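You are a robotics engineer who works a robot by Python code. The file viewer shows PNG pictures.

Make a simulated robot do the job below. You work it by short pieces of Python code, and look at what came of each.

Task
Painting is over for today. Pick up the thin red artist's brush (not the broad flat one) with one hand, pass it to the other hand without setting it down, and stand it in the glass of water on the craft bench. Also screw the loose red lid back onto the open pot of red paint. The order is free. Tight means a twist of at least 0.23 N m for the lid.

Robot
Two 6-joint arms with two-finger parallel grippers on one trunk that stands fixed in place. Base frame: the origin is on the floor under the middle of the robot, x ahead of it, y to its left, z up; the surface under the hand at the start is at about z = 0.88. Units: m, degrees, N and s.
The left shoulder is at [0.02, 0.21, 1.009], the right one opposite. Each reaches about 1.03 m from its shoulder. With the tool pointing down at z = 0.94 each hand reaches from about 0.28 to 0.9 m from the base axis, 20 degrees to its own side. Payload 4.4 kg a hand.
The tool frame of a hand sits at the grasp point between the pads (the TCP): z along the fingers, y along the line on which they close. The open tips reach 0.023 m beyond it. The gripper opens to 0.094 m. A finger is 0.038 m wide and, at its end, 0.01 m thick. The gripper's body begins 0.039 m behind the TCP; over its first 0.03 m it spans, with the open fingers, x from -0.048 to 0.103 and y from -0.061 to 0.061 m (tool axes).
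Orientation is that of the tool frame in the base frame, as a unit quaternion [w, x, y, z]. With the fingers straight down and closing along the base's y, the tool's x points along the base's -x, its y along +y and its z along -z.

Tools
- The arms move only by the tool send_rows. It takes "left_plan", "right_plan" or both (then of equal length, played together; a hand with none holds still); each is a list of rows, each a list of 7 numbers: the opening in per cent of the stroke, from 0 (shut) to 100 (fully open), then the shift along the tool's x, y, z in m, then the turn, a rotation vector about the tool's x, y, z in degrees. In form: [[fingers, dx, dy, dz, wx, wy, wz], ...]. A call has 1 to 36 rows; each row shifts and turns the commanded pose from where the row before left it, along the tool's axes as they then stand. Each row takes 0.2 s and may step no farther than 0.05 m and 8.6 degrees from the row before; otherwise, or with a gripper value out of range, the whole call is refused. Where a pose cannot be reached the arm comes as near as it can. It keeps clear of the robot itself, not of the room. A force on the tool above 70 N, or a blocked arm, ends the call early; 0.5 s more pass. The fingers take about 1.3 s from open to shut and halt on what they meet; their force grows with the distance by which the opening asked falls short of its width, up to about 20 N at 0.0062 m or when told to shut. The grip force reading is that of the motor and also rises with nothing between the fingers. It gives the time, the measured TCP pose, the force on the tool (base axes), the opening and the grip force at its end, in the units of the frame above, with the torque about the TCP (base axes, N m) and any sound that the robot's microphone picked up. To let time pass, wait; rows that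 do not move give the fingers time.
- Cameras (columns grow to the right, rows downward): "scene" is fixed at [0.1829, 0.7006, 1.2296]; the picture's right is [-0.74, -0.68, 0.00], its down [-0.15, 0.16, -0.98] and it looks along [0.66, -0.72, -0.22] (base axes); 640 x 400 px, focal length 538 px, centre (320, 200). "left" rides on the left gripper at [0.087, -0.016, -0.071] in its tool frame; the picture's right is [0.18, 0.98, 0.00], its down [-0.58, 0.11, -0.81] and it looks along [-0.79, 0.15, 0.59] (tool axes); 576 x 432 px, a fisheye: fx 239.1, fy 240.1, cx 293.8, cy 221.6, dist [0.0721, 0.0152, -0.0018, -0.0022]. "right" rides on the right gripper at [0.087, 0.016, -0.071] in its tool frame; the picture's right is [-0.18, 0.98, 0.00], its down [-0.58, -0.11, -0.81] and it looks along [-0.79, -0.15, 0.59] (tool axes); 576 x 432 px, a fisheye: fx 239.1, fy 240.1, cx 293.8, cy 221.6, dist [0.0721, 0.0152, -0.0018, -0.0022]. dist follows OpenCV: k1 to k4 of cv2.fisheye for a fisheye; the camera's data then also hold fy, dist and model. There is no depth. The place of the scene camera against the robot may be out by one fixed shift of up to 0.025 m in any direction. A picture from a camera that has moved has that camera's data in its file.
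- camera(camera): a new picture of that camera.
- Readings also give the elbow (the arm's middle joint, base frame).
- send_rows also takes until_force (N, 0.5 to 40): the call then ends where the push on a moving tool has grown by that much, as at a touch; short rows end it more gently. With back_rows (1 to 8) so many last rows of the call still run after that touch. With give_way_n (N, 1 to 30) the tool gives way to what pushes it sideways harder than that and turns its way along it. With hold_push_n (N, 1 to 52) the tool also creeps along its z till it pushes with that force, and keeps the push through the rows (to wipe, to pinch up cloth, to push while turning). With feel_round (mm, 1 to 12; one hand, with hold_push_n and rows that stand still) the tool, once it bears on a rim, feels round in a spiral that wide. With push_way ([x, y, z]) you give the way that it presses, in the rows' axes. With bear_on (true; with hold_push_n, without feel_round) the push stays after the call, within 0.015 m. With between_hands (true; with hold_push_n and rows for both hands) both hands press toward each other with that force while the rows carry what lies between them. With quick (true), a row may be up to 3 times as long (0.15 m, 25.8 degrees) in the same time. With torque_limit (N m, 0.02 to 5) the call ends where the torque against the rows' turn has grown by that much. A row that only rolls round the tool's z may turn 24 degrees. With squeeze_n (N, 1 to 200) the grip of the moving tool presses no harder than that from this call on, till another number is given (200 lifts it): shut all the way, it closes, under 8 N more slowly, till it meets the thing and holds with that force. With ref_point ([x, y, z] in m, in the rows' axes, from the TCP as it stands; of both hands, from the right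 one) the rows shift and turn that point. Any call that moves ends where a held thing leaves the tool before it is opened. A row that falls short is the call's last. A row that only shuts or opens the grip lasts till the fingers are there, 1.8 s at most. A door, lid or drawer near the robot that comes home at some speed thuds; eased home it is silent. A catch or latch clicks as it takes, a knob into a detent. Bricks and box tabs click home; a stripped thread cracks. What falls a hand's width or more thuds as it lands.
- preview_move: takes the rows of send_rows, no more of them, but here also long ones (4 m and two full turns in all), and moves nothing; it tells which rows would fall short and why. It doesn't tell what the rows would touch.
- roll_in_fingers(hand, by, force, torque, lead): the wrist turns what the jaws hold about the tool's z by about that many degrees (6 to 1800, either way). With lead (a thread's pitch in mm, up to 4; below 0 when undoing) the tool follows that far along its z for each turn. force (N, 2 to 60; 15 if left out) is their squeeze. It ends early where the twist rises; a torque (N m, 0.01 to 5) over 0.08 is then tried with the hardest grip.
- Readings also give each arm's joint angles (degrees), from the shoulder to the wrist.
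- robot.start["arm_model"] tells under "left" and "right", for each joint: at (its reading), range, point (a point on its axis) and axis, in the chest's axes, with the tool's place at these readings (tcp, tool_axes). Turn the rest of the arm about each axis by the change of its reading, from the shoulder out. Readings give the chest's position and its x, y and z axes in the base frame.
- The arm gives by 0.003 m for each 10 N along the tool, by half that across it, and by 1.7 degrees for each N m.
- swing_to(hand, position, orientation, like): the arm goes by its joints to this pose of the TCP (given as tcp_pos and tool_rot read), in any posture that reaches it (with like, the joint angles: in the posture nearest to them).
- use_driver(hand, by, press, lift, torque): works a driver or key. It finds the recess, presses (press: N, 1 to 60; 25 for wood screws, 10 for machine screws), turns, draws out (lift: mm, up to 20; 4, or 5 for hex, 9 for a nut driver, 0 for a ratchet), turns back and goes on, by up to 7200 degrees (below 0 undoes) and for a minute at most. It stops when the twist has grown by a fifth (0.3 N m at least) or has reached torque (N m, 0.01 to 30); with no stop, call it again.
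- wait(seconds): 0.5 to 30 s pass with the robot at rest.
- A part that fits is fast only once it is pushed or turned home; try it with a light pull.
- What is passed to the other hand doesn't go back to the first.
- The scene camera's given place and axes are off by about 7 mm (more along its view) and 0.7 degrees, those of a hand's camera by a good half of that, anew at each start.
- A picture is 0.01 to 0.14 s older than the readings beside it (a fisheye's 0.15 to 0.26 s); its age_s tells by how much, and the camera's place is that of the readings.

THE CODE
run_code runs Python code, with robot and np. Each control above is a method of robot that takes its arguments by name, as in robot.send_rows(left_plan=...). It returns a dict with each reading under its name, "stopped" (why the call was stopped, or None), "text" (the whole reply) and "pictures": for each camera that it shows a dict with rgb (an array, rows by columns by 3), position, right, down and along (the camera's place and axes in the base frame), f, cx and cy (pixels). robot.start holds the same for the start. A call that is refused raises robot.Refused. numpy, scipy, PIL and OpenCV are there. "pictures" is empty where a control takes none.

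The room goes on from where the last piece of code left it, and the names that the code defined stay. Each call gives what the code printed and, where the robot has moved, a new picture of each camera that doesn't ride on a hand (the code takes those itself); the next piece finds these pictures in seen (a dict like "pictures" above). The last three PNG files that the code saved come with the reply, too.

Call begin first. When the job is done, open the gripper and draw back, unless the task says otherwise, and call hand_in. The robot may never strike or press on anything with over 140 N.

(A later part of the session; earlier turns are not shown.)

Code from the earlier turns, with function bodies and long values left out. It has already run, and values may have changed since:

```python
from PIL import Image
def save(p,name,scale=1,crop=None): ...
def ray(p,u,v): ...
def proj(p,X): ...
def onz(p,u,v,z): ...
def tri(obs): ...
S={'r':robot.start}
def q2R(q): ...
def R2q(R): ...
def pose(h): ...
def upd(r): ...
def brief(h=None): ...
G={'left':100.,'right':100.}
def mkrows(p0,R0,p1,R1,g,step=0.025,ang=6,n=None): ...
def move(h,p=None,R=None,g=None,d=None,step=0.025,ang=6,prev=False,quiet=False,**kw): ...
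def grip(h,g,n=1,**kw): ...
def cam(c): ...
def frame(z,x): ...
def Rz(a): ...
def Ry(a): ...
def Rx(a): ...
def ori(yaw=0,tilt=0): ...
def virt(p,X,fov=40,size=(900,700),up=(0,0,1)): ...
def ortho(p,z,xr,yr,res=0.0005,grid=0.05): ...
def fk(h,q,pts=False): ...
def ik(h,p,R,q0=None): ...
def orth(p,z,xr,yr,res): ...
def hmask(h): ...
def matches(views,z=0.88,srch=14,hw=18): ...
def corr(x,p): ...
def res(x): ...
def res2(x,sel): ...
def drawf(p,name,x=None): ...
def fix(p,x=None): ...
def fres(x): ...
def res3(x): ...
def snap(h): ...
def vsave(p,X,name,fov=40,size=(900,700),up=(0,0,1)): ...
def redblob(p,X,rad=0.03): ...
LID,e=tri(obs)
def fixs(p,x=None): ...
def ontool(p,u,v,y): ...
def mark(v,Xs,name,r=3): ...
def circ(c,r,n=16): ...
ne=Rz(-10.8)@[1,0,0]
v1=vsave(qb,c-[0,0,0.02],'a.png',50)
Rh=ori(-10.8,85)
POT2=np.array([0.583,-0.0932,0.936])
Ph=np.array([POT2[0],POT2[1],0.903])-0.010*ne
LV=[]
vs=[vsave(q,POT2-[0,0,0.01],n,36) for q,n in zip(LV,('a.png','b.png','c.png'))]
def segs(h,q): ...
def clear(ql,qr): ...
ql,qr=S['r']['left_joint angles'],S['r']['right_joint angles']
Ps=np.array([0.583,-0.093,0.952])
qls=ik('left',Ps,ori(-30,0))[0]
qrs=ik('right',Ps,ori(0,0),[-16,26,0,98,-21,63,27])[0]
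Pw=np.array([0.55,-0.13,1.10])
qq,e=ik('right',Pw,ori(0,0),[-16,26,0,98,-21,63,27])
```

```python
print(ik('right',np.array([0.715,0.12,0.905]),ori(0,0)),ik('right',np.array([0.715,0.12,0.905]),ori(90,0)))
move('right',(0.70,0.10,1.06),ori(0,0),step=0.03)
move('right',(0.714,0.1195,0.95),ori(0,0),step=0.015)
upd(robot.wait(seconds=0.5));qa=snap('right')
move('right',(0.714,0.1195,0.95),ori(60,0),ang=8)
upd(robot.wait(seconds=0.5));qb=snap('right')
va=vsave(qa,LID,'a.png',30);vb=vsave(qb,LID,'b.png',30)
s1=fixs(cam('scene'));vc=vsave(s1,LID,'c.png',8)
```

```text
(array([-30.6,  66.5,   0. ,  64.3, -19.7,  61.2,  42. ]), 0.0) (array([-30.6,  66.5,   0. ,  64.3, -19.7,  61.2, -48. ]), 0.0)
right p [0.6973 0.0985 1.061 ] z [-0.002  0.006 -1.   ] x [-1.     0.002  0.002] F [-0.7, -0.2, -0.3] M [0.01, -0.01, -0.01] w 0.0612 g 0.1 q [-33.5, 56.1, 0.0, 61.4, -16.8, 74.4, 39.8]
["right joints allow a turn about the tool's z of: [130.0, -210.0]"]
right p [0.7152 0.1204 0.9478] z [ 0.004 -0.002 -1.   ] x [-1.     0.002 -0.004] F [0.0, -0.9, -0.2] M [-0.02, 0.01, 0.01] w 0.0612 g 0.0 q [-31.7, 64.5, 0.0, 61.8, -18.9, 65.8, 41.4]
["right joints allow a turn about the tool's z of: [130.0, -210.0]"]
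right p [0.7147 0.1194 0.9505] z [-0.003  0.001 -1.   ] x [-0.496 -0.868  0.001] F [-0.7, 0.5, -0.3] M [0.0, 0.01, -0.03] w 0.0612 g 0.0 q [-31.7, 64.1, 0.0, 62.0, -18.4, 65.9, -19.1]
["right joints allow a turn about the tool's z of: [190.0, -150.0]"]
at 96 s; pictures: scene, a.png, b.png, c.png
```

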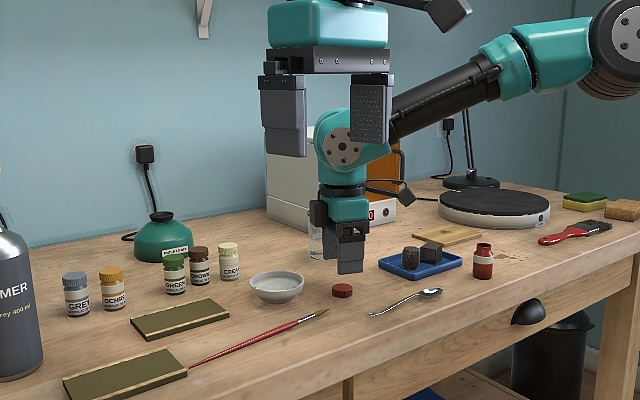

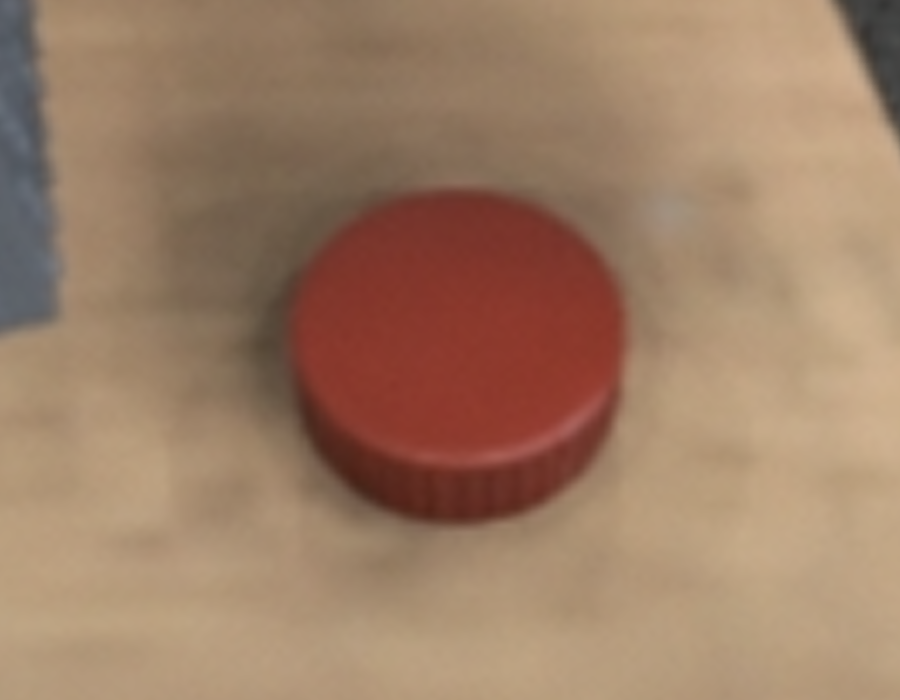

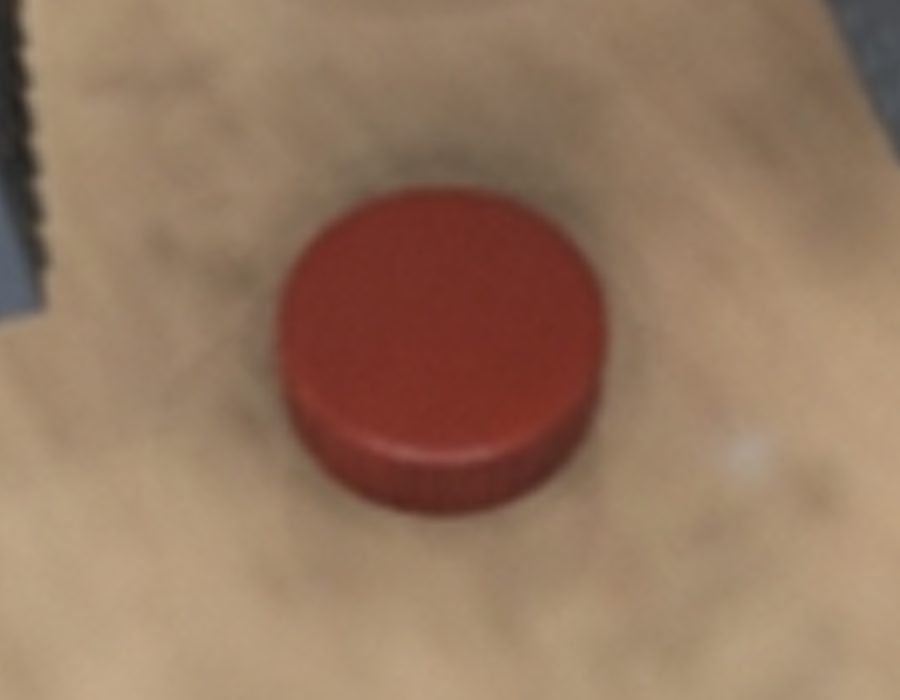

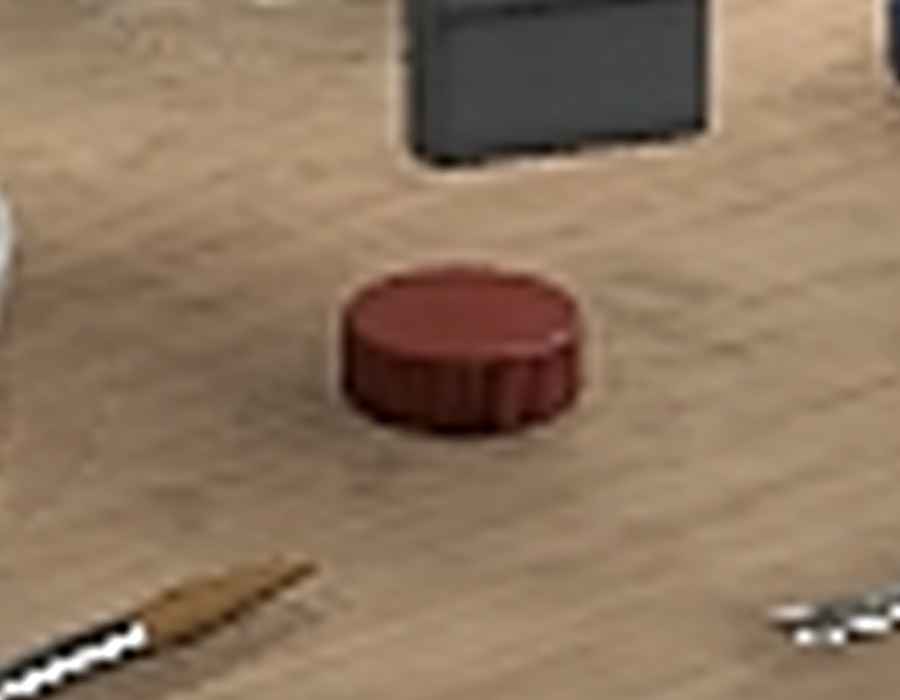

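```python
Lt,e=tri([(va,458,323),(vb,442,320),(vc,462,313)]);print(Lt,e,onz(va,458,323,0.8893),onz(vb,442,320,0.8893),tri([(va,458,323),(vb,442,320)]))
Lc=(onz(va,458,323,0.8893)+onz(vb,442,320,0.8893))/2
move('right',(Lc[0],Lc[1],0.95),ori(80,0),g=50,ang=8)
move('right',(Lc[0],Lc[1],0.909),ori(80,0),step=0.008,until_force=4)
r=move('right',(Lc[0],Lc[1],0.897),ori(80,0),step=0.001,until_force=2.5)
upd(robot.wait(seconds=0.5));brief('right');q=snap('right')
vsave(q,Lc,'a.png',50)
```

```text
[0.7141 0.1193 0.8904] [0.0003, 0.0005, 0.0006] [0.715  0.1189 0.8893] [0.7149 0.1203 0.8893] (array([0.7139, 0.1193, 0.8912]), [0.0002, 0.0002])
right p [0.7141 0.1197 0.9487] z [-0.003  0.    -1.   ] x [-0.168 -0.986  0.   ] F [-1.2, 0.6, -0.5] M [0.02, 0.05, 0.01] w 0.0473 g 0.0 q [-31.7, 64.3, 0.0, 61.8, -18.4, 66.0, -39.2]
["right joints allow a turn about the tool's z of: [210.0, -130.0]"]
right p [0.7156 0.1189 0.9109] z [-0.004  0.002 -1.   ] x [-0.173 -0.985 -0.001] F [0.2, -0.8, 0.3] M [0.04, -0.01, 0.03] w 0.0473 g 0.0 q [-30.7, 66.4, 0.0, 63.5, -19.3, 62.2, -38.6]
["right joints allow a turn about the tool's z of: [210.0, -130.0]"]
right p [0.7152 0.1189 0.9034] z [-0.    -0.006 -1.   ] x [-0.17  -0.985  0.006] F [-0.3, -0.5, 0.9] M [-0.01, 0.04, 0.03] w 0.0473 g 0.1 q [-30.6, 66.7, 0.0, 64.1, -20.0, 61.3, -38.0]
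STOPPED stopped in row 11 (right hand): the force on the tool changed by as much as was asked; the commanded pose now lies on the row's line, as far along as the tool got
["right joints allow a turn about the tool's z of: [210.0, -130.0]", "stopped in row 11 (right hand): the force on the tool changed by as much as was asked; the commanded pose now lies on the row's line, as far along as the tool got"]
right p [0.7157 0.1204 0.9038] z [ 0.002 -0.006 -1.   ] x [-0.171 -0.985  0.005] F [0.7, -0.2, 0.6] M [0.01, 0.0, 0.03] w 0.0473 g 0.1 q [-30.6, 66.9, 0.0, 63.8, -20.0, 61.4, -38.0]
at 102 s; pictures: scene, a.png
```

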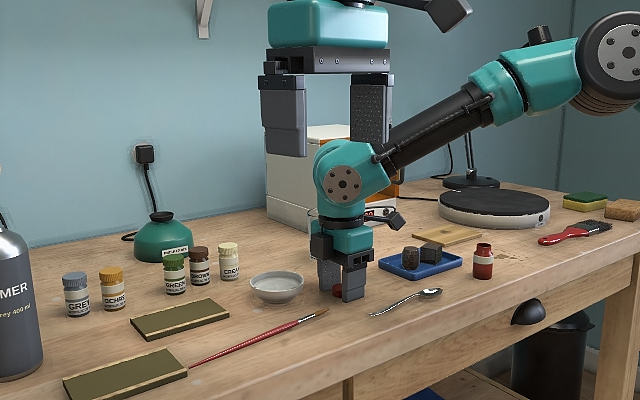

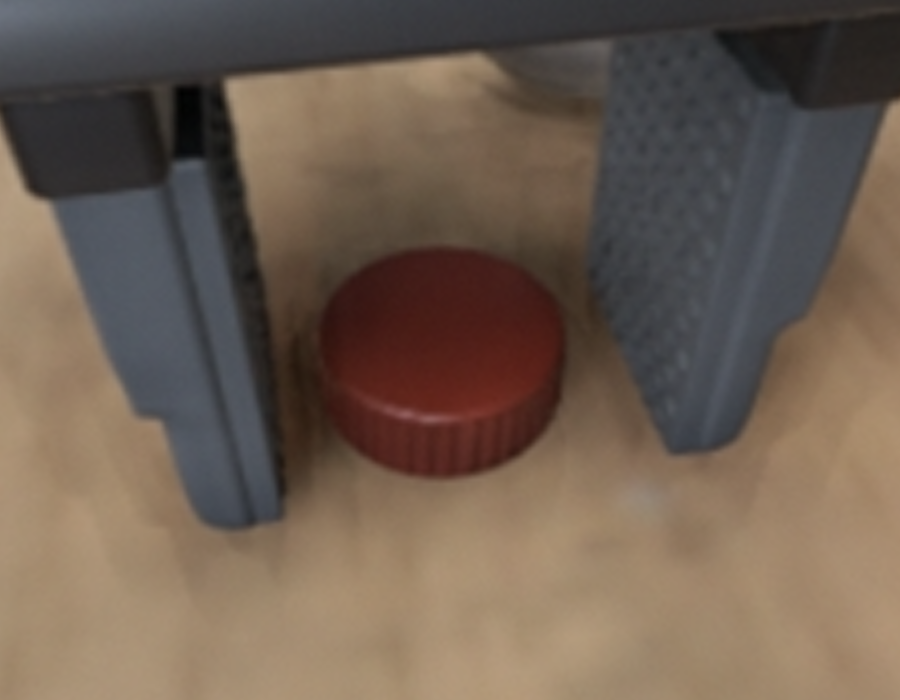

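```python
def rows(h,rs,**kw):
    G[h]=rs[-1][0];r=upd(robot.send_rows(**{h+'_plan':[[float(x) for x in a] for a in rs]},**kw));brief(h);return r
rows('right',[[50,0,0,-0.001,0,0,0],[50,0,0,0,0,0,0]])
grip('right',37);grip('right',0,squeeze_n=7)
grip('right',50)
rows('right',[[50,0,0,0,0,0,10]]*9+[[50,0,0,0,0,0,0]]*2)
grip('right',37);grip('right',0,squeeze_n=18)
upd(robot.wait(seconds=0.5));brief('right');q=snap('right');qL=q
vsave(q,Lc,'a.png',50)
```

```text
right p [0.7162 0.1196 0.9042] z [ 0.002 -0.006 -1.   ] x [-0.173 -0.985  0.005] F [0.3, 0.3, -0.2] M [0.0, 0.02, -0.01] w 0.0473 g 0.1 q [-30.7, 66.8, 0.0, 63.8, -20.0, 61.5, -38.0]
["right joints allow a turn about the tool's z of: [210.0, -130.0]"]
right p [0.7162 0.1196 0.9042] z [ 0.002 -0.006 -1.   ] x [-0.173 -0.985  0.005] F [-0.2, 0.3, -1.0] M [-0.02, 0.02, 0.0] w 0.035 g 0.1 q [-30.7, 66.8, 0.0, 63.8, -20.0, 61.5, -38.0]
["right joints allow a turn about the tool's z of: [210.0, -130.0]"]
right p [0.7162 0.1196 0.9042] z [ 0.002 -0.006 -1.   ] x [-0.173 -0.985  0.005] F [0.1, 0.3, 0.1] M [0.01, -0.01, 0.05] w 0.0325 g 5.2 q [-30.7, 66.8, 0.0, 63.8, -20.0, 61.5, -38.0]
["right joints allow a turn about the tool's z of: [210.0, -130.0]"]
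right p [0.7162 0.1196 0.9042] z [ 0.002 -0.006 -1.   ] x [-0.173 -0.985  0.005] F [0.0, -0.1, 0.6] M [0.02, -0.03, 0.02] w 0.0474 g 0.0 q [-30.7, 66.8, 0.0, 63.8, -20.0, 61.5, -38.0]
["right joints allow a turn about the tool's z of: [210.0, -130.0]"]
right p [0.7145 0.1194 0.9049] z [ 0.003 -0.008 -1.   ] x [-0.985  0.175 -0.005] F [0.2, -0.4, -0.5] M [-0.01, 0.0, 0.0] w 0.0474 g 0.3 q [-30.7, 66.7, 0.0, 64.1, -20.0, 61.4, 52.4]
["right joints allow a turn about the tool's z of: [120.0, -220.0]"]
right p [0.7147 0.1204 0.9044] z [ 0.001 -0.008 -1.   ] x [-0.985  0.175 -0.003] F [-0.4, -0.2, -0.2] M [0.01, 0.02, -0.05] w 0.0344 g 0.0 q [-30.7, 66.8, 0.0, 63.9, -20.0, 61.5, 52.4]
["right joints allow a turn about the tool's z of: [120.0, -220.0]"]
right p [0.7147 0.1204 0.9044] z [ 0.001 -0.008 -1.   ] x [-0.985  0.175 -0.003] F [0.4, -0.3, -0.5] M [0.01, -0.02, 0.03] w 0.0315 g 17.6 q [-30.7, 66.8, 0.0, 63.9, -20.0, 61.5, 52.4]
["right joints allow a turn about the tool's z of: [120.0, -220.0]"]
right p [0.7147 0.1204 0.9044] z [ 0.001 -0.008 -1.   ] x [-0.985  0.175 -0.003] F [-0.1, 0.6, -0.1] M [0.0, 0.02, 0.04] w 0.0315 g 17.7 q [-30.7, 66.8, 0.0, 63.9, -20.0, 61.5, 52.4]
at 109 s; pictures: scene, a.png
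```

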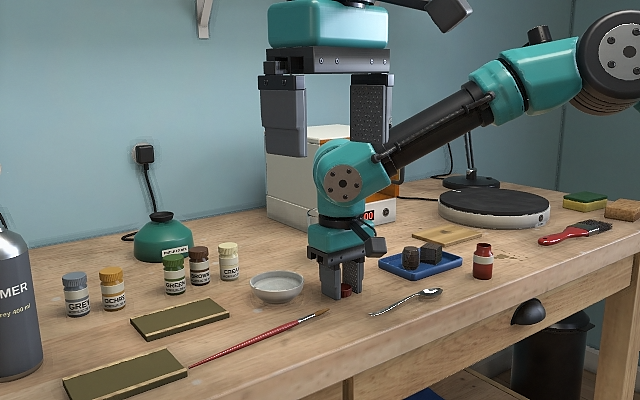

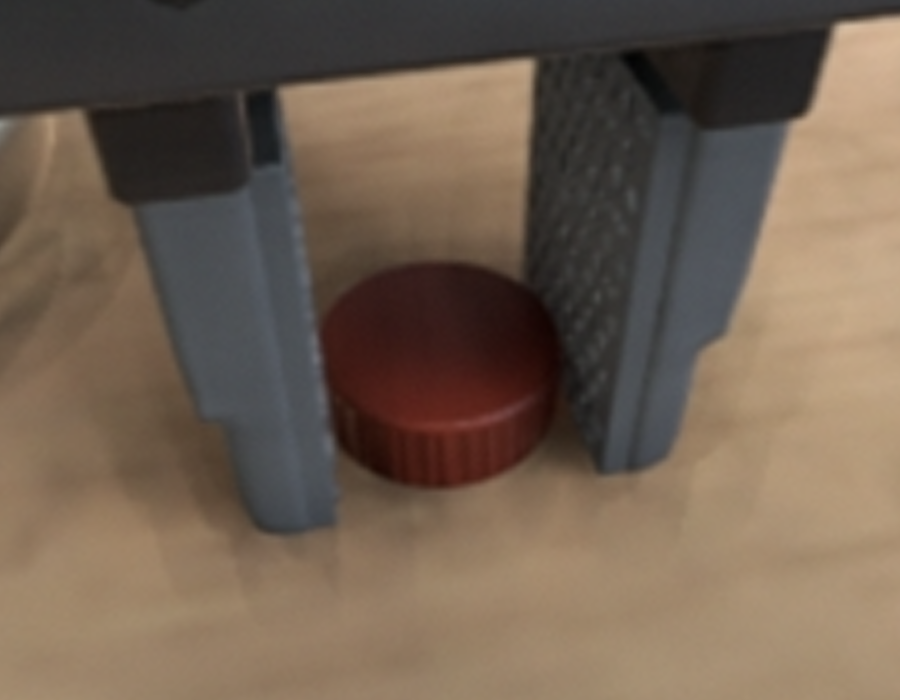

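```python
vL=virt(qL,Lc,50)
def intool(q,X): return q['R'].T@(np.array(X)-q['tcp'])
for z in (0.8895,0.8905,0.8915): print(z,intool(qL,onz(vL,440,343,z)))
move('right',d=(0,0,0.03),step=0.008)
move('right',(0.70,0.08,1.05),ori(0,0),step=0.02)
move('right',(0.61,-0.16,1.06),ori(10,0),step=0.025)
Rh=ori(-20,83);dh=Rz(-20)@[1,0,0]
POT2=np.array([0.583,-0.0928,0.936])
Ph=np.array([POT2[0],POT2[1],0.9045])-0.011*dh
Pw=np.array([0.52,0.22,1.14]);qq,e=ik('left',Pw,Rh,[-35,59,0,123,18,-80,-18]);print(qq,e,ik('left',Ph,Rh,qq))
r=upd(robot.swing_to(hand='left',position=[float(x) for x in Pw],orientation=R2q(Rh),like=[float(x) for x in qq]));brief()
```

```text
0.8895 [-0.0017  0.0004  0.0149]
0.8905 [-0.0007  0.0007  0.0139]
0.8915 [0.0003 0.0009 0.0129]
right p [0.716  0.1201 0.9338] z [ 0.001 -0.008 -1.   ] x [-0.985  0.175 -0.003] F [0.0, 0.0, 0.2] M [-0.01, 0.01, -0.02] w 0.0315 g 17.5 q [-31.4, 65.2, 0.0, 62.6, -19.3, 64.4, 51.8]
["right joints allow a turn about the tool's z of: [120.0, -220.0]"]
right p [0.6985 0.0787 1.05  ] z [ 0.006  0.006 -1.   ] x [-1.     0.004 -0.006] F [-1.9, 0.5, 1.0] M [-0.01, 0.04, 0.0] w 0.0315 g 17.9 q [-32.0, 54.7, 0.0, 65.0, -17.7, 71.6, 39.6]
["right joints allow a turn about the tool's z of: [130.0, -210.0]"]
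right p [ 0.6117 -0.161   1.0602] z [-0.002 -0.    -1.   ] x [-0.985 -0.173  0.002] F [-0.6, 0.1, -0.8] M [-0.01, -0.02, 0.04] w 0.0315 g 17.7 q [-18.0, 30.4, 0.0, 99.3, -22.3, 58.9, 21.2]
["right joints allow a turn about the tool's z of: [150.0, -190.0]"]
[ -9.8   6.5   0.  142.9  -9.1 -46.3 -14.6] 0.0 (array([-35.8,  58.2,   0. , 123. ,  19.1, -77.9, -18.9]), 0.0)
left p [0.5201 0.2212 1.1412] z [ 0.931 -0.345 -0.121] x [-0.115  0.039 -0.993] F [-0.6, -0.2, 0.7] M [-0.01, 0.01, 0.0] w 0.094 g 0.0 q [-9.4, 6.5, 0.0, 142.9, -9.9, -46.4, -14.0]
right p [ 0.6119 -0.1605  1.0603] z [-0.002 -0.    -1.   ] x [-0.985 -0.171  0.002] F [0.1, -0.3, -0.3] M [0.0, 0.0, -0.03] w 0.0315 g 18.1 q [-18.1, 30.5, 0.0, 99.2, -22.4, 58.9, 21.3]
at 119 s; pictures: scene
```

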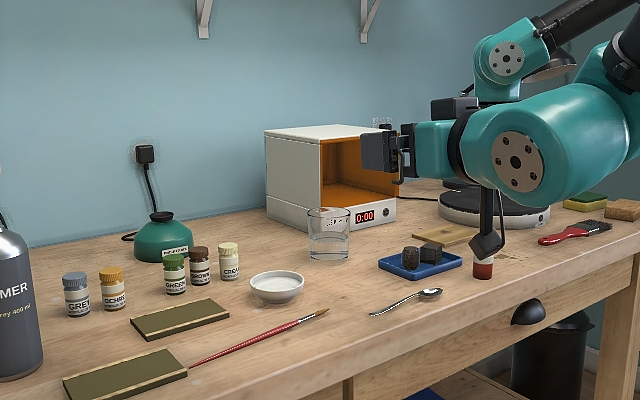

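```python
G['left']=60
print(ik('left',np.array([0.52,0.02,1.0]),Rh),ik('left',Ph-0.05*dh,Rh))
move('left',(0.52,0.02,1.0),Rh,step=0.025)
move('left',Ph-0.05*dh+[0,0,0.03],Rh,step=0.02)
move('left',Ph-0.05*dh+[0,0,0.002],Rh,step=0.008,until_force=4)
upd(robot.wait(seconds=0.5));brief();q=snap('right');s1=fixs(cam('scene'))
va=virt(q,POT2-[0.01,0,0.02],50);mark(va,circ(POT2,0.011),'a.png',2)
vb=virt(s1,POT2-[0.03,0,0.03],22);mark(vb,circ(POT2,0.011),'b.png',2)
```

```text
(array([-31.7,  39. ,   0. , 140.6,  15.2, -76.3, -19.4]), 0.0) (array([-37.8,  57.7,   0. , 130.7,  20.8, -84.5, -16.3]), 0.0)
left p [0.5207 0.0186 1.0008] z [ 0.935 -0.333 -0.12 ] x [-0.114  0.037 -0.993] F [-0.1, -0.2, 0.5] M [-0.03, 0.03, -0.01] w 0.0559 g 0.0 q [-31.8, 39.2, 0.0, 140.3, 15.6, -76.3, -19.4]
["left joints allow a turn about the tool's z of: [150.0, -190.0]"]
left p [ 0.5263 -0.0721  0.931 ] z [ 0.932 -0.339 -0.126] x [-0.118  0.045 -0.992] F [0.5, -0.2, -0.3] M [-0.05, -0.01, 0.01] w 0.0559 g 0.0 q [-38.6, 53.9, 0.0, 131.1, 21.7, -81.0, -17.6]
["left joints allow a turn about the tool's z of: [150.0, -190.0]"]
left p [ 0.5251 -0.0703  0.9076] z [ 0.931 -0.345 -0.12 ] x [-0.111  0.047 -0.993] F [0.4, 0.5, 0.0] M [0.0, -0.01, 0.0] w 0.0559 g 0.1 q [-37.6, 57.4, 0.0, 130.9, 20.4, -84.5, -16.7]
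["left joints allow a turn about the tool's z of: [150.0, -180.0]"]
left p [ 0.525  -0.0704  0.9078] z [ 0.932 -0.342 -0.119] x [-0.109  0.047 -0.993] F [-0.4, 0.2, -0.1] M [0.0, 0.01, 0.01] w 0.0559 g 0.0 q [-37.7, 57.3, 0.0, 130.9, 20.4, -84.5, -16.7]
right p [ 0.6109 -0.1596  1.0597] z [-0.002 -0.    -1.   ] x [-0.985 -0.171  0.002] F [0.0, -0.4, 1.1] M [0.0, -0.01, -0.04] w 0.0315 g 17.3 q [-18.1, 30.5, 0.0, 99.2, -22.4, 58.9, 21.3]
at 125 s; pictures: scene, a.png, b.png
```

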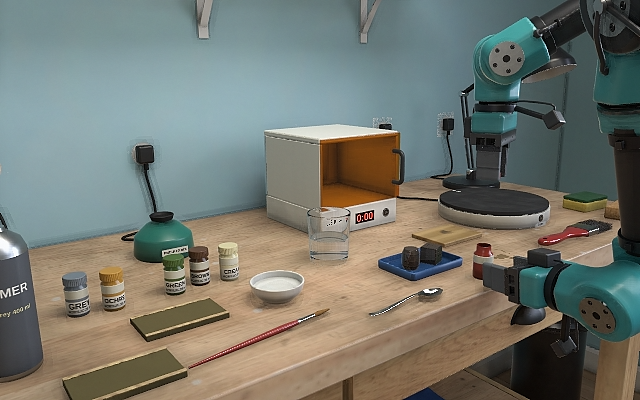

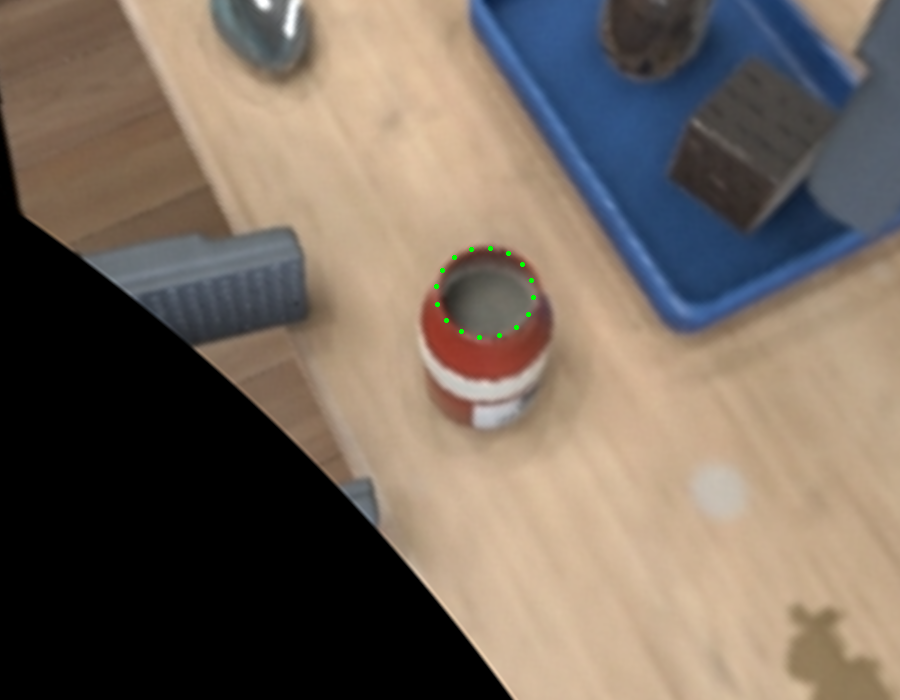

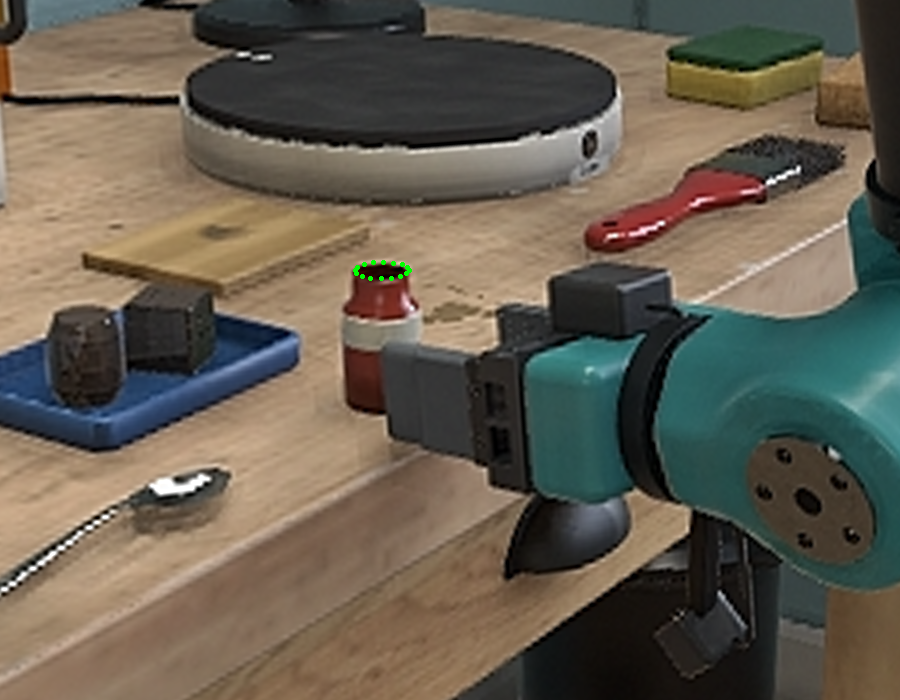

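```python
move('left',Ph-0.02*dh+[0,0,0.001],Rh,step=0.006,until_force=4)
move('left',Ph,Rh,step=0.004,until_force=4)
move('right',(0.60,-0.115,1.03),ori(10,0),step=0.02)
upd(robot.wait(seconds=0.5));brief();q=snap('right');s1=fixs(cam('scene'))
va=virt(q,POT2-[0.01,0,0.02],50);mark(va,circ(POT2,0.011),'a.png',2)
vb=virt(s1,POT2-[0.02,0,0.02],16);mark(vb,circ(POT2,0.011),'b.png',2)
print(intool(dict(R=pose('left')[1],tcp=pose('left')[0]),[POT2[0],POT2[1],0.903]))
```

```text
left p [ 0.5545 -0.0824  0.9057] z [ 0.932 -0.342 -0.12 ] x [-0.114  0.039 -0.993] F [-0.1, 0.3, 0.1] M [-0.01, -0.01, 0.01] w 0.0559 g 0.0 q [-36.4, 57.9, 0.0, 126.2, 19.4, -80.4, -17.7]
["left joints allow a turn about the tool's z of: [150.0, -190.0]"]
left p [ 0.5734 -0.0883  0.9029] z [ 0.932 -0.341 -0.12 ] x [-0.114  0.037 -0.993] F [0.1, -0.7, 0.2] M [0.0, 0.01, 0.03] w 0.0559 g 0.1 q [-35.5, 58.4, 0.0, 123.1, 18.6, -78.0, -18.6]
["left joints allow a turn about the tool's z of: [150.0, -190.0]"]
right p [ 0.6001 -0.1157  1.0324] z [-0.002 -0.002 -1.   ] x [-0.984 -0.179  0.002] F [0.1, 0.0, 0.0] M [-0.02, -0.01, 0.01] w 0.0315 g 18.3 q [-21.4, 32.9, 0.0, 102.4, -23.0, 54.8, 26.0]
["right joints allow a turn about the tool's z of: [140.0, -190.0]"]
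left p [ 0.5731 -0.0883  0.903 ] z [ 0.932 -0.342 -0.12 ] x [-0.114  0.039 -0.993] F [-0.1, -0.7, 0.0] M [0.02, -0.05, -0.01] w 0.0559 g 0.0 q [-35.5, 58.4, 0.0, 123.2, 18.7, -78.0, -18.6]
right p [ 0.6002 -0.1156  1.0325] z [-0.002 -0.    -1.   ] x [-0.984 -0.179  0.002] F [0.5, 0.2, 0.4] M [0.03, -0.04, 0.0] w 0.0315 g 17.5 q [-21.4, 32.9, 0.0, 102.4, -23.0, 54.8, 26.0]
[-0.0013 -0.0008  0.0108]
at 129 s; pictures: scene, a.png, b.png
```

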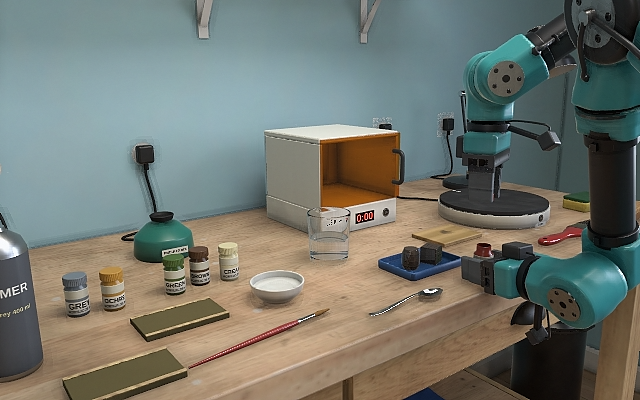

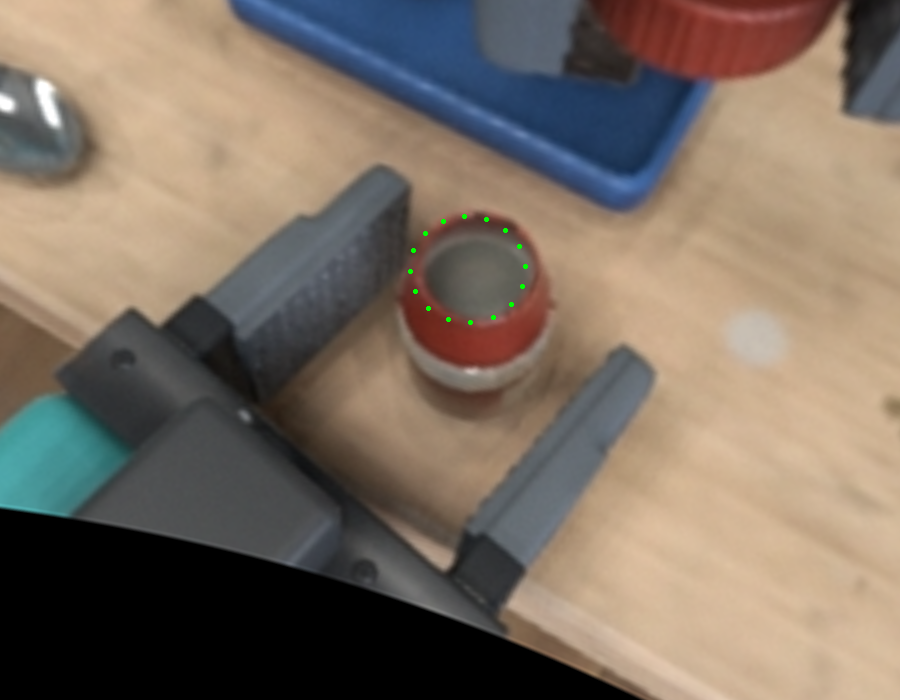

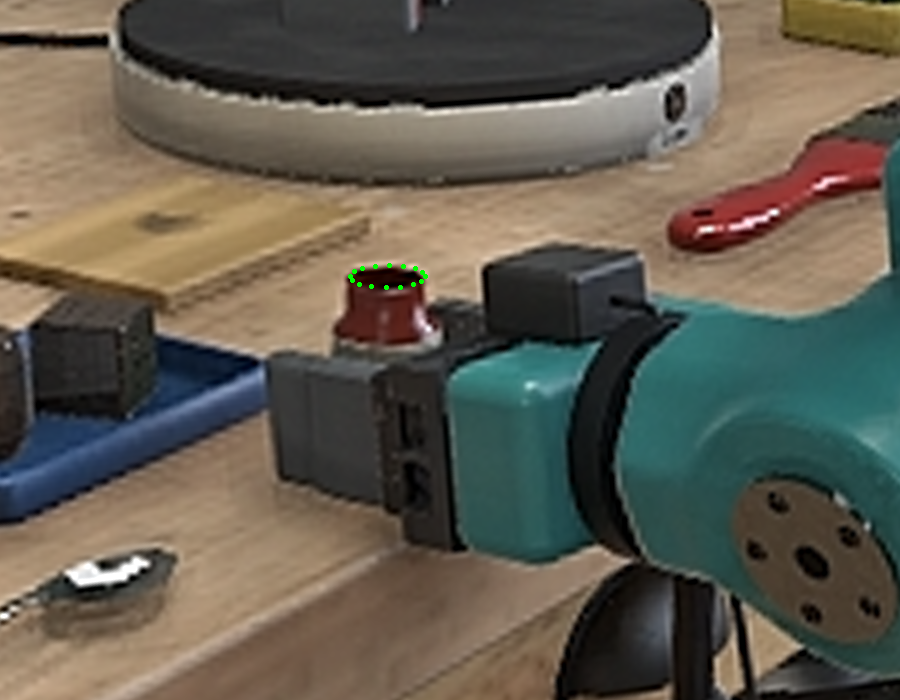

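```python
grip('left',39);grip('left',0,squeeze_n=200)
upd(robot.wait(seconds=0.5));q=snap('right');v0=virt(q,POT2-[0.0,0,0.0],30);Image.fromarray(v0['rgb']).save('a.png')
Ys=60
move('right',(0.583,-0.093,0.985),ori(10,0),step=0.01)
upd(robot.wait(seconds=0.5));qa=snap('right');va=vsave(qa,POT2+[0,0,0.005],'b.png',36)
for yaw in (60,90): print(ik('right',np.array([0.583,-0.093,0.955]),ori(yaw,0)))
move('right',(0.583,-0.093,0.985),ori(90,0),ang=8)
upd(robot.wait(seconds=0.5));qb=snap('right');vb=vsave(qb,POT2+[0,0,0.005],'c.png',36)
brief()
```

```text
left p [ 0.5731 -0.0885  0.903 ] z [ 0.935 -0.333 -0.121] x [-0.115  0.037 -0.993] F [0.2, -0.3, -0.6] M [0.03, -0.01, -0.03] w 0.0369 g 0.1 q [-35.7, 58.4, 0.0, 123.0, 19.3, -78.1, -18.7]
["left joints allow a turn about the tool's z of: [150.0, -190.0]"]
left p [ 0.573  -0.0885  0.9031] z [ 0.936 -0.331 -0.121] x [-0.115  0.038 -0.993] F [0.1, -0.8, 0.6] M [0.01, 0.02, -0.03] w 0.0313 g 19.7 q [-35.7, 58.4, 0.0, 123.0, 19.3, -78.1, -18.7]
["left joints allow a turn about the tool's z of: [150.0, -190.0]"]
right p [ 0.5821 -0.0929  0.9856] z [-0.002 -0.002 -1.   ] x [-0.985 -0.173  0.002] F [0.2, 0.3, 0.9] M [-0.02, 0.03, 0.02] w 0.0315 g 17.8 q [-22.3, 35.4, 0.0, 107.9, -25.5, 47.7, 31.5]
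["right joints allow a turn about the tool's z of: [140.0, -200.0]"]
(array([-21.2,  37.3,   0. , 109.8, -27.5,  43.9, -17. ]), 0.0)
(array([-21.2,  37.3,   0. , 109.8, -27.5,  43.9, -47. ]), 0.0)
right p [ 0.5851 -0.0933  0.9821] z [ 0.  0. -1.] x [-0.001 -1.    -0.   ] F [-0.2, -0.2, 0.8] M [-0.02, -0.01, -0.02] w 0.0315 g 17.8 q [-22.1, 35.5, 0.0, 107.8, -25.4, 47.4, -48.6]
["right joints allow a turn about the tool's z of: [220.0, -120.0]"]
left p [ 0.573  -0.0885  0.9031] z [ 0.934 -0.335 -0.121] x [-0.115  0.037 -0.993] F [0.6, -0.6, 0.7] M [0.01, 0.01, 0.0] w 0.0313 g 20.4 q [-35.7, 58.4, 0.0, 123.0, 19.4, -78.1, -18.7]
right p [ 0.585  -0.0932  0.9823] z [ 0.     0.003 -1.   ] x [-0.006 -1.    -0.003] F [0.0, 0.4, 0.0] M [-0.01, -0.01, -0.01] w 0.0315 g 17.9 q [-22.2, 35.5, 0.0, 107.8, -25.4, 47.4, -48.5]
at 136 s; pictures: scene, a.png, b.png, c.png
```

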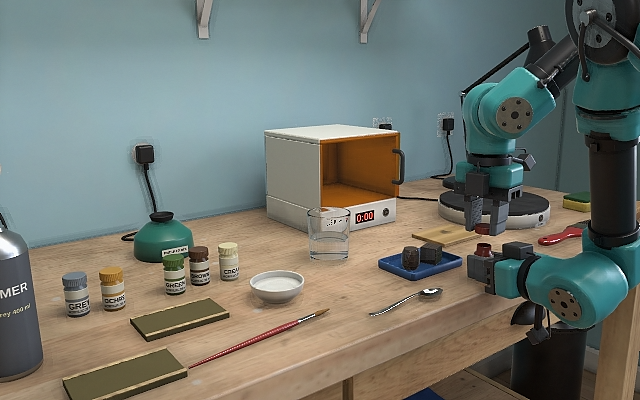

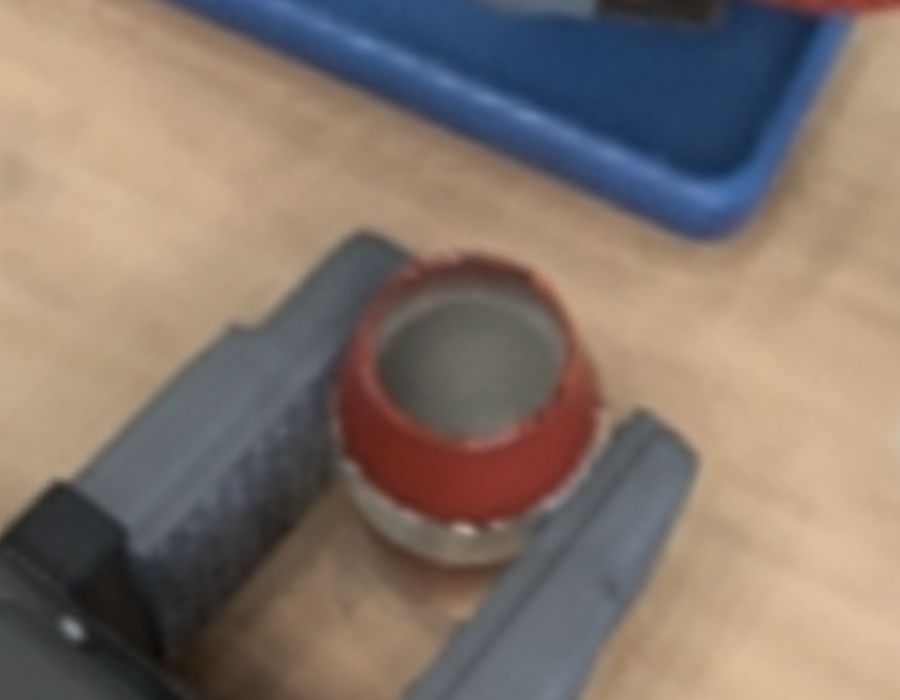

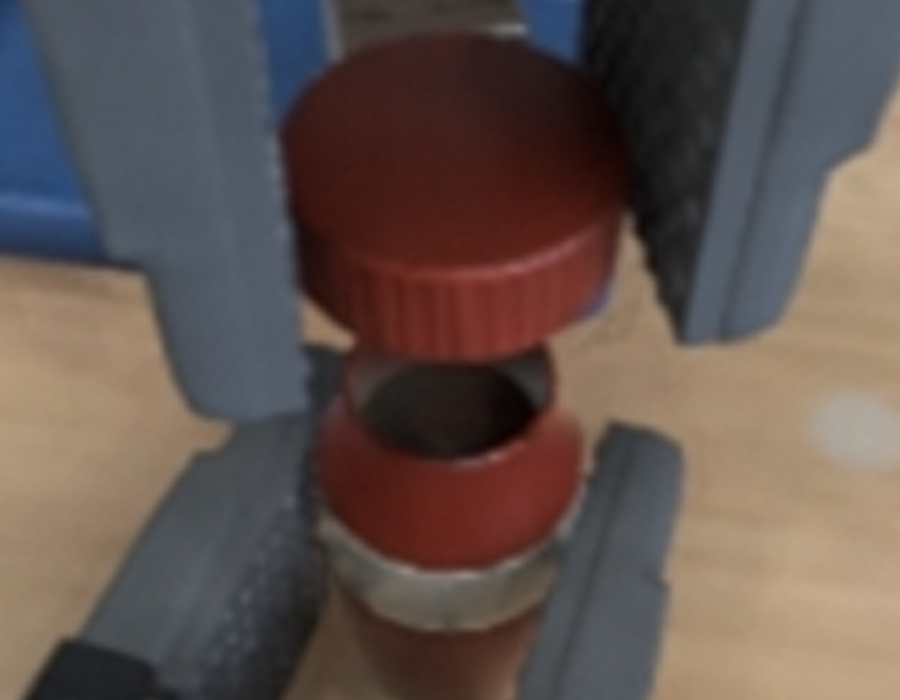

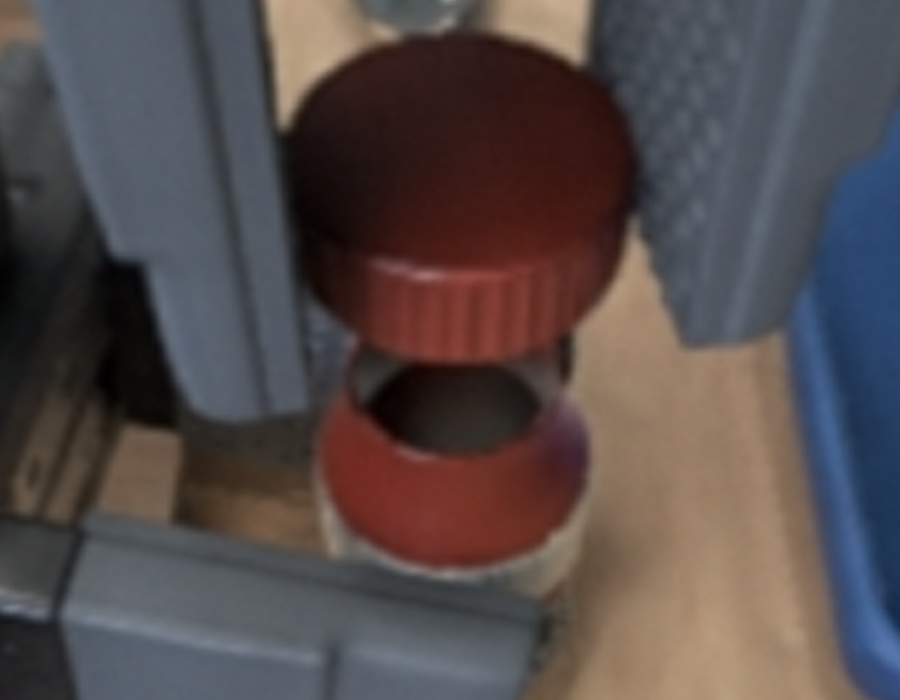

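```python
NK,e=tri([(v0,468,349),(va,448,381),(vb,455,375)]);print(NK,e,tri([(va,448,381),(vb,455,375)]))
for z in (0.936,0.937): print(z,onz(v0,468,349,z),onz(va,448,381,z),onz(vb,455,375,z))
def onplane_tool(q,v,u,w,zt):
    o,d=ray(v,u,w);o=intool(q,o);d=q['R'].T@d;return o+d*(zt-o[2])/d[2]
print(onplane_tool(qa,va,456,150,0.0139),onplane_tool(qb,vb,462,150,0.0139))
LT=np.array([-0.0007,0.0005,0.0])
def fine(h,p,R,tol=0.0005,n=3,**kw):
    for i in range(n):
        p0,R0=pose(h)
        if i and np.linalg.norm(p0-p)<tol: break
        rs=mkrows(p0,R0,np.array(p),R,G[h],0.005,4)+[[G[h],0,0,0,0,0,0]]*2
        r=upd(robot.send_rows(**{h+'_plan':rs},**kw))
        if r['stopped']: break
    brief(h)
Rs=ori(90,0)
tgt=np.array([NK[0],NK[1],0.9655])-Rs@LT
fine('right',tgt,Rs)
upd(robot.wait(seconds=0.5));qb=snap('right');vb=vsave(qb,NK+[0,0,0.005],'a.png',30)
s1=fixs(cam('scene'));vsave(s1,NK+[0,0,0.005],'b.png',8);print(tgt,pose('right')[0])
```

```text
[ 0.5833 -0.0934  0.9361] [0.0014, 0.001, 0.0007] (array([ 0.5834, -0.0924,  0.9354]), [0.0004, 0.0004])
0.936 [ 0.5837 -0.0947  0.936 ] [ 0.5826 -0.0926  0.936 ] [ 0.5836 -0.0924  0.936 ]
0.937 [ 0.5833 -0.0948  0.937 ] [ 0.5818 -0.0926  0.937 ] [ 0.5835 -0.0932  0.937 ]
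[ 0.0005 -0.0004  0.0139] [-0.0016  0.0007  0.0139]
right p [ 0.5847 -0.0962  0.9654] z [ 0.001  0.001 -1.   ] x [-0.003 -1.    -0.001] F [-0.4, 0.0, -0.3] M [0.01, 0.0, 0.01] w 0.0315 g 17.2 q [-21.3, 36.5, 0.0, 109.0, -26.6, 45.2, -47.8]
["right joints allow a turn about the tool's z of: [220.0, -120.0]"]
[ 0.5838 -0.0941  0.9655] [ 0.5847 -0.096   0.9654]
at 139 s; pictures: scene, a.png, b.png
```

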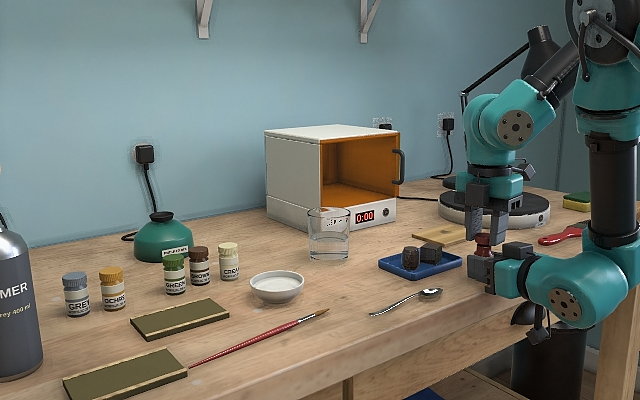

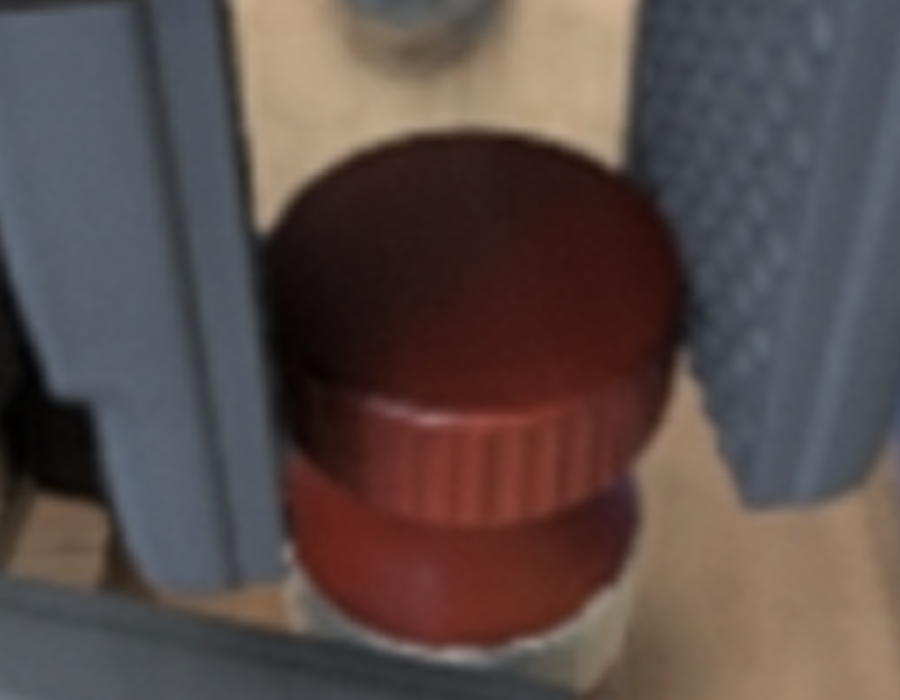

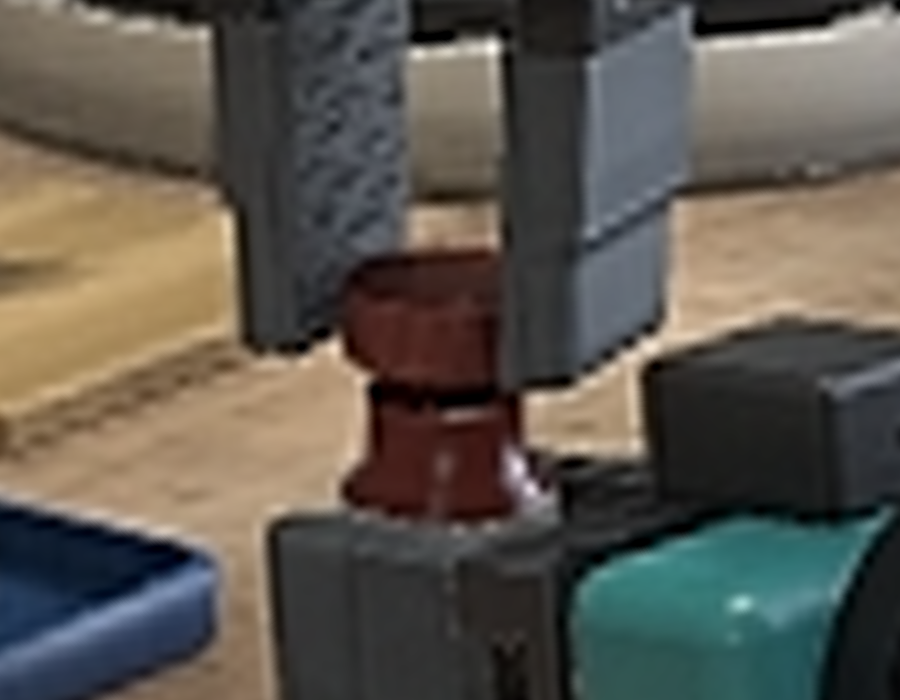

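```python
def rel(h,d,n=1,still=2,**kw):
    R=pose(h)[1];a=R.T@np.array(d,float)/n
    return rows(h,[[G[h],*a,0,0,0]]*n+[[G[h],0,0,0,0,0,0]]*still,**kw)
rel('right',(-0.001,0.002,-0.002),2)
rel('right',(0,0,-0.014),20,still=0,until_force=3)
upd(robot.wait(seconds=0.6));brief();qb=snap('right');vb=vsave(qb,NK+[0,0,0.0],'a.png',30)
s1=fixs(cam('scene'));vsave(s1,NK+[0,0,0.0],'b.png',8)
```

```text
right p [ 0.5819 -0.0942  0.9639] z [ 0.001  0.001 -1.   ] x [-0.003 -1.    -0.001] F [0.6, -0.4, -0.1] M [0.03, -0.01, 0.01] w 0.0315 g 17.4 q [-21.4, 36.6, 0.0, 109.2, -26.7, 44.9, -47.5]
["right joints allow a turn about the tool's z of: [220.0, -120.0]"]
right p [ 0.5837 -0.0942  0.9548] z [ 0.003  0.003 -1.   ] x [-0.003 -1.    -0.003] F [-0.5, 1.2, -0.8] M [0.04, -0.05, 0.02] w 0.0315 g 18.3 q [-21.1, 37.3, 0.0, 109.6, -27.4, 43.8, -46.9]
STOPPED stopped in row 16 (right hand): the force on the tool changed by as much as was asked; the commanded pose now lies on the row's line, as far along as the tool got
["right joints allow a turn about the tool's z of: [220.0, -120.0]", "stopped in row 16 (right hand): the force on the tool changed by as much as was asked; the commanded pose now lies on the row's line, as far along as the tool got"]
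left p [ 0.5731 -0.0892  0.9029] z [ 0.934 -0.334 -0.126] x [-0.119  0.039 -0.992] F [-1.2, -0.3, -0.2] M [-0.01, 0.05, -0.02] w 0.0313 g 20.3 q [-35.7, 58.5, 0.0, 123.0, 19.4, -78.0, -18.7]
right p [ 0.5837 -0.0942  0.9548] z [ 0.003 -0.    -1.   ] x [-0.003 -1.    -0.   ] F [-0.7, 0.5, -0.4] M [0.03, -0.03, -0.02] w 0.0315 g 17.3 q [-21.1, 37.4, 0.0, 109.6, -27.3, 43.8, -46.9]
at 145 s; pictures: scene, a.png, b.png
```

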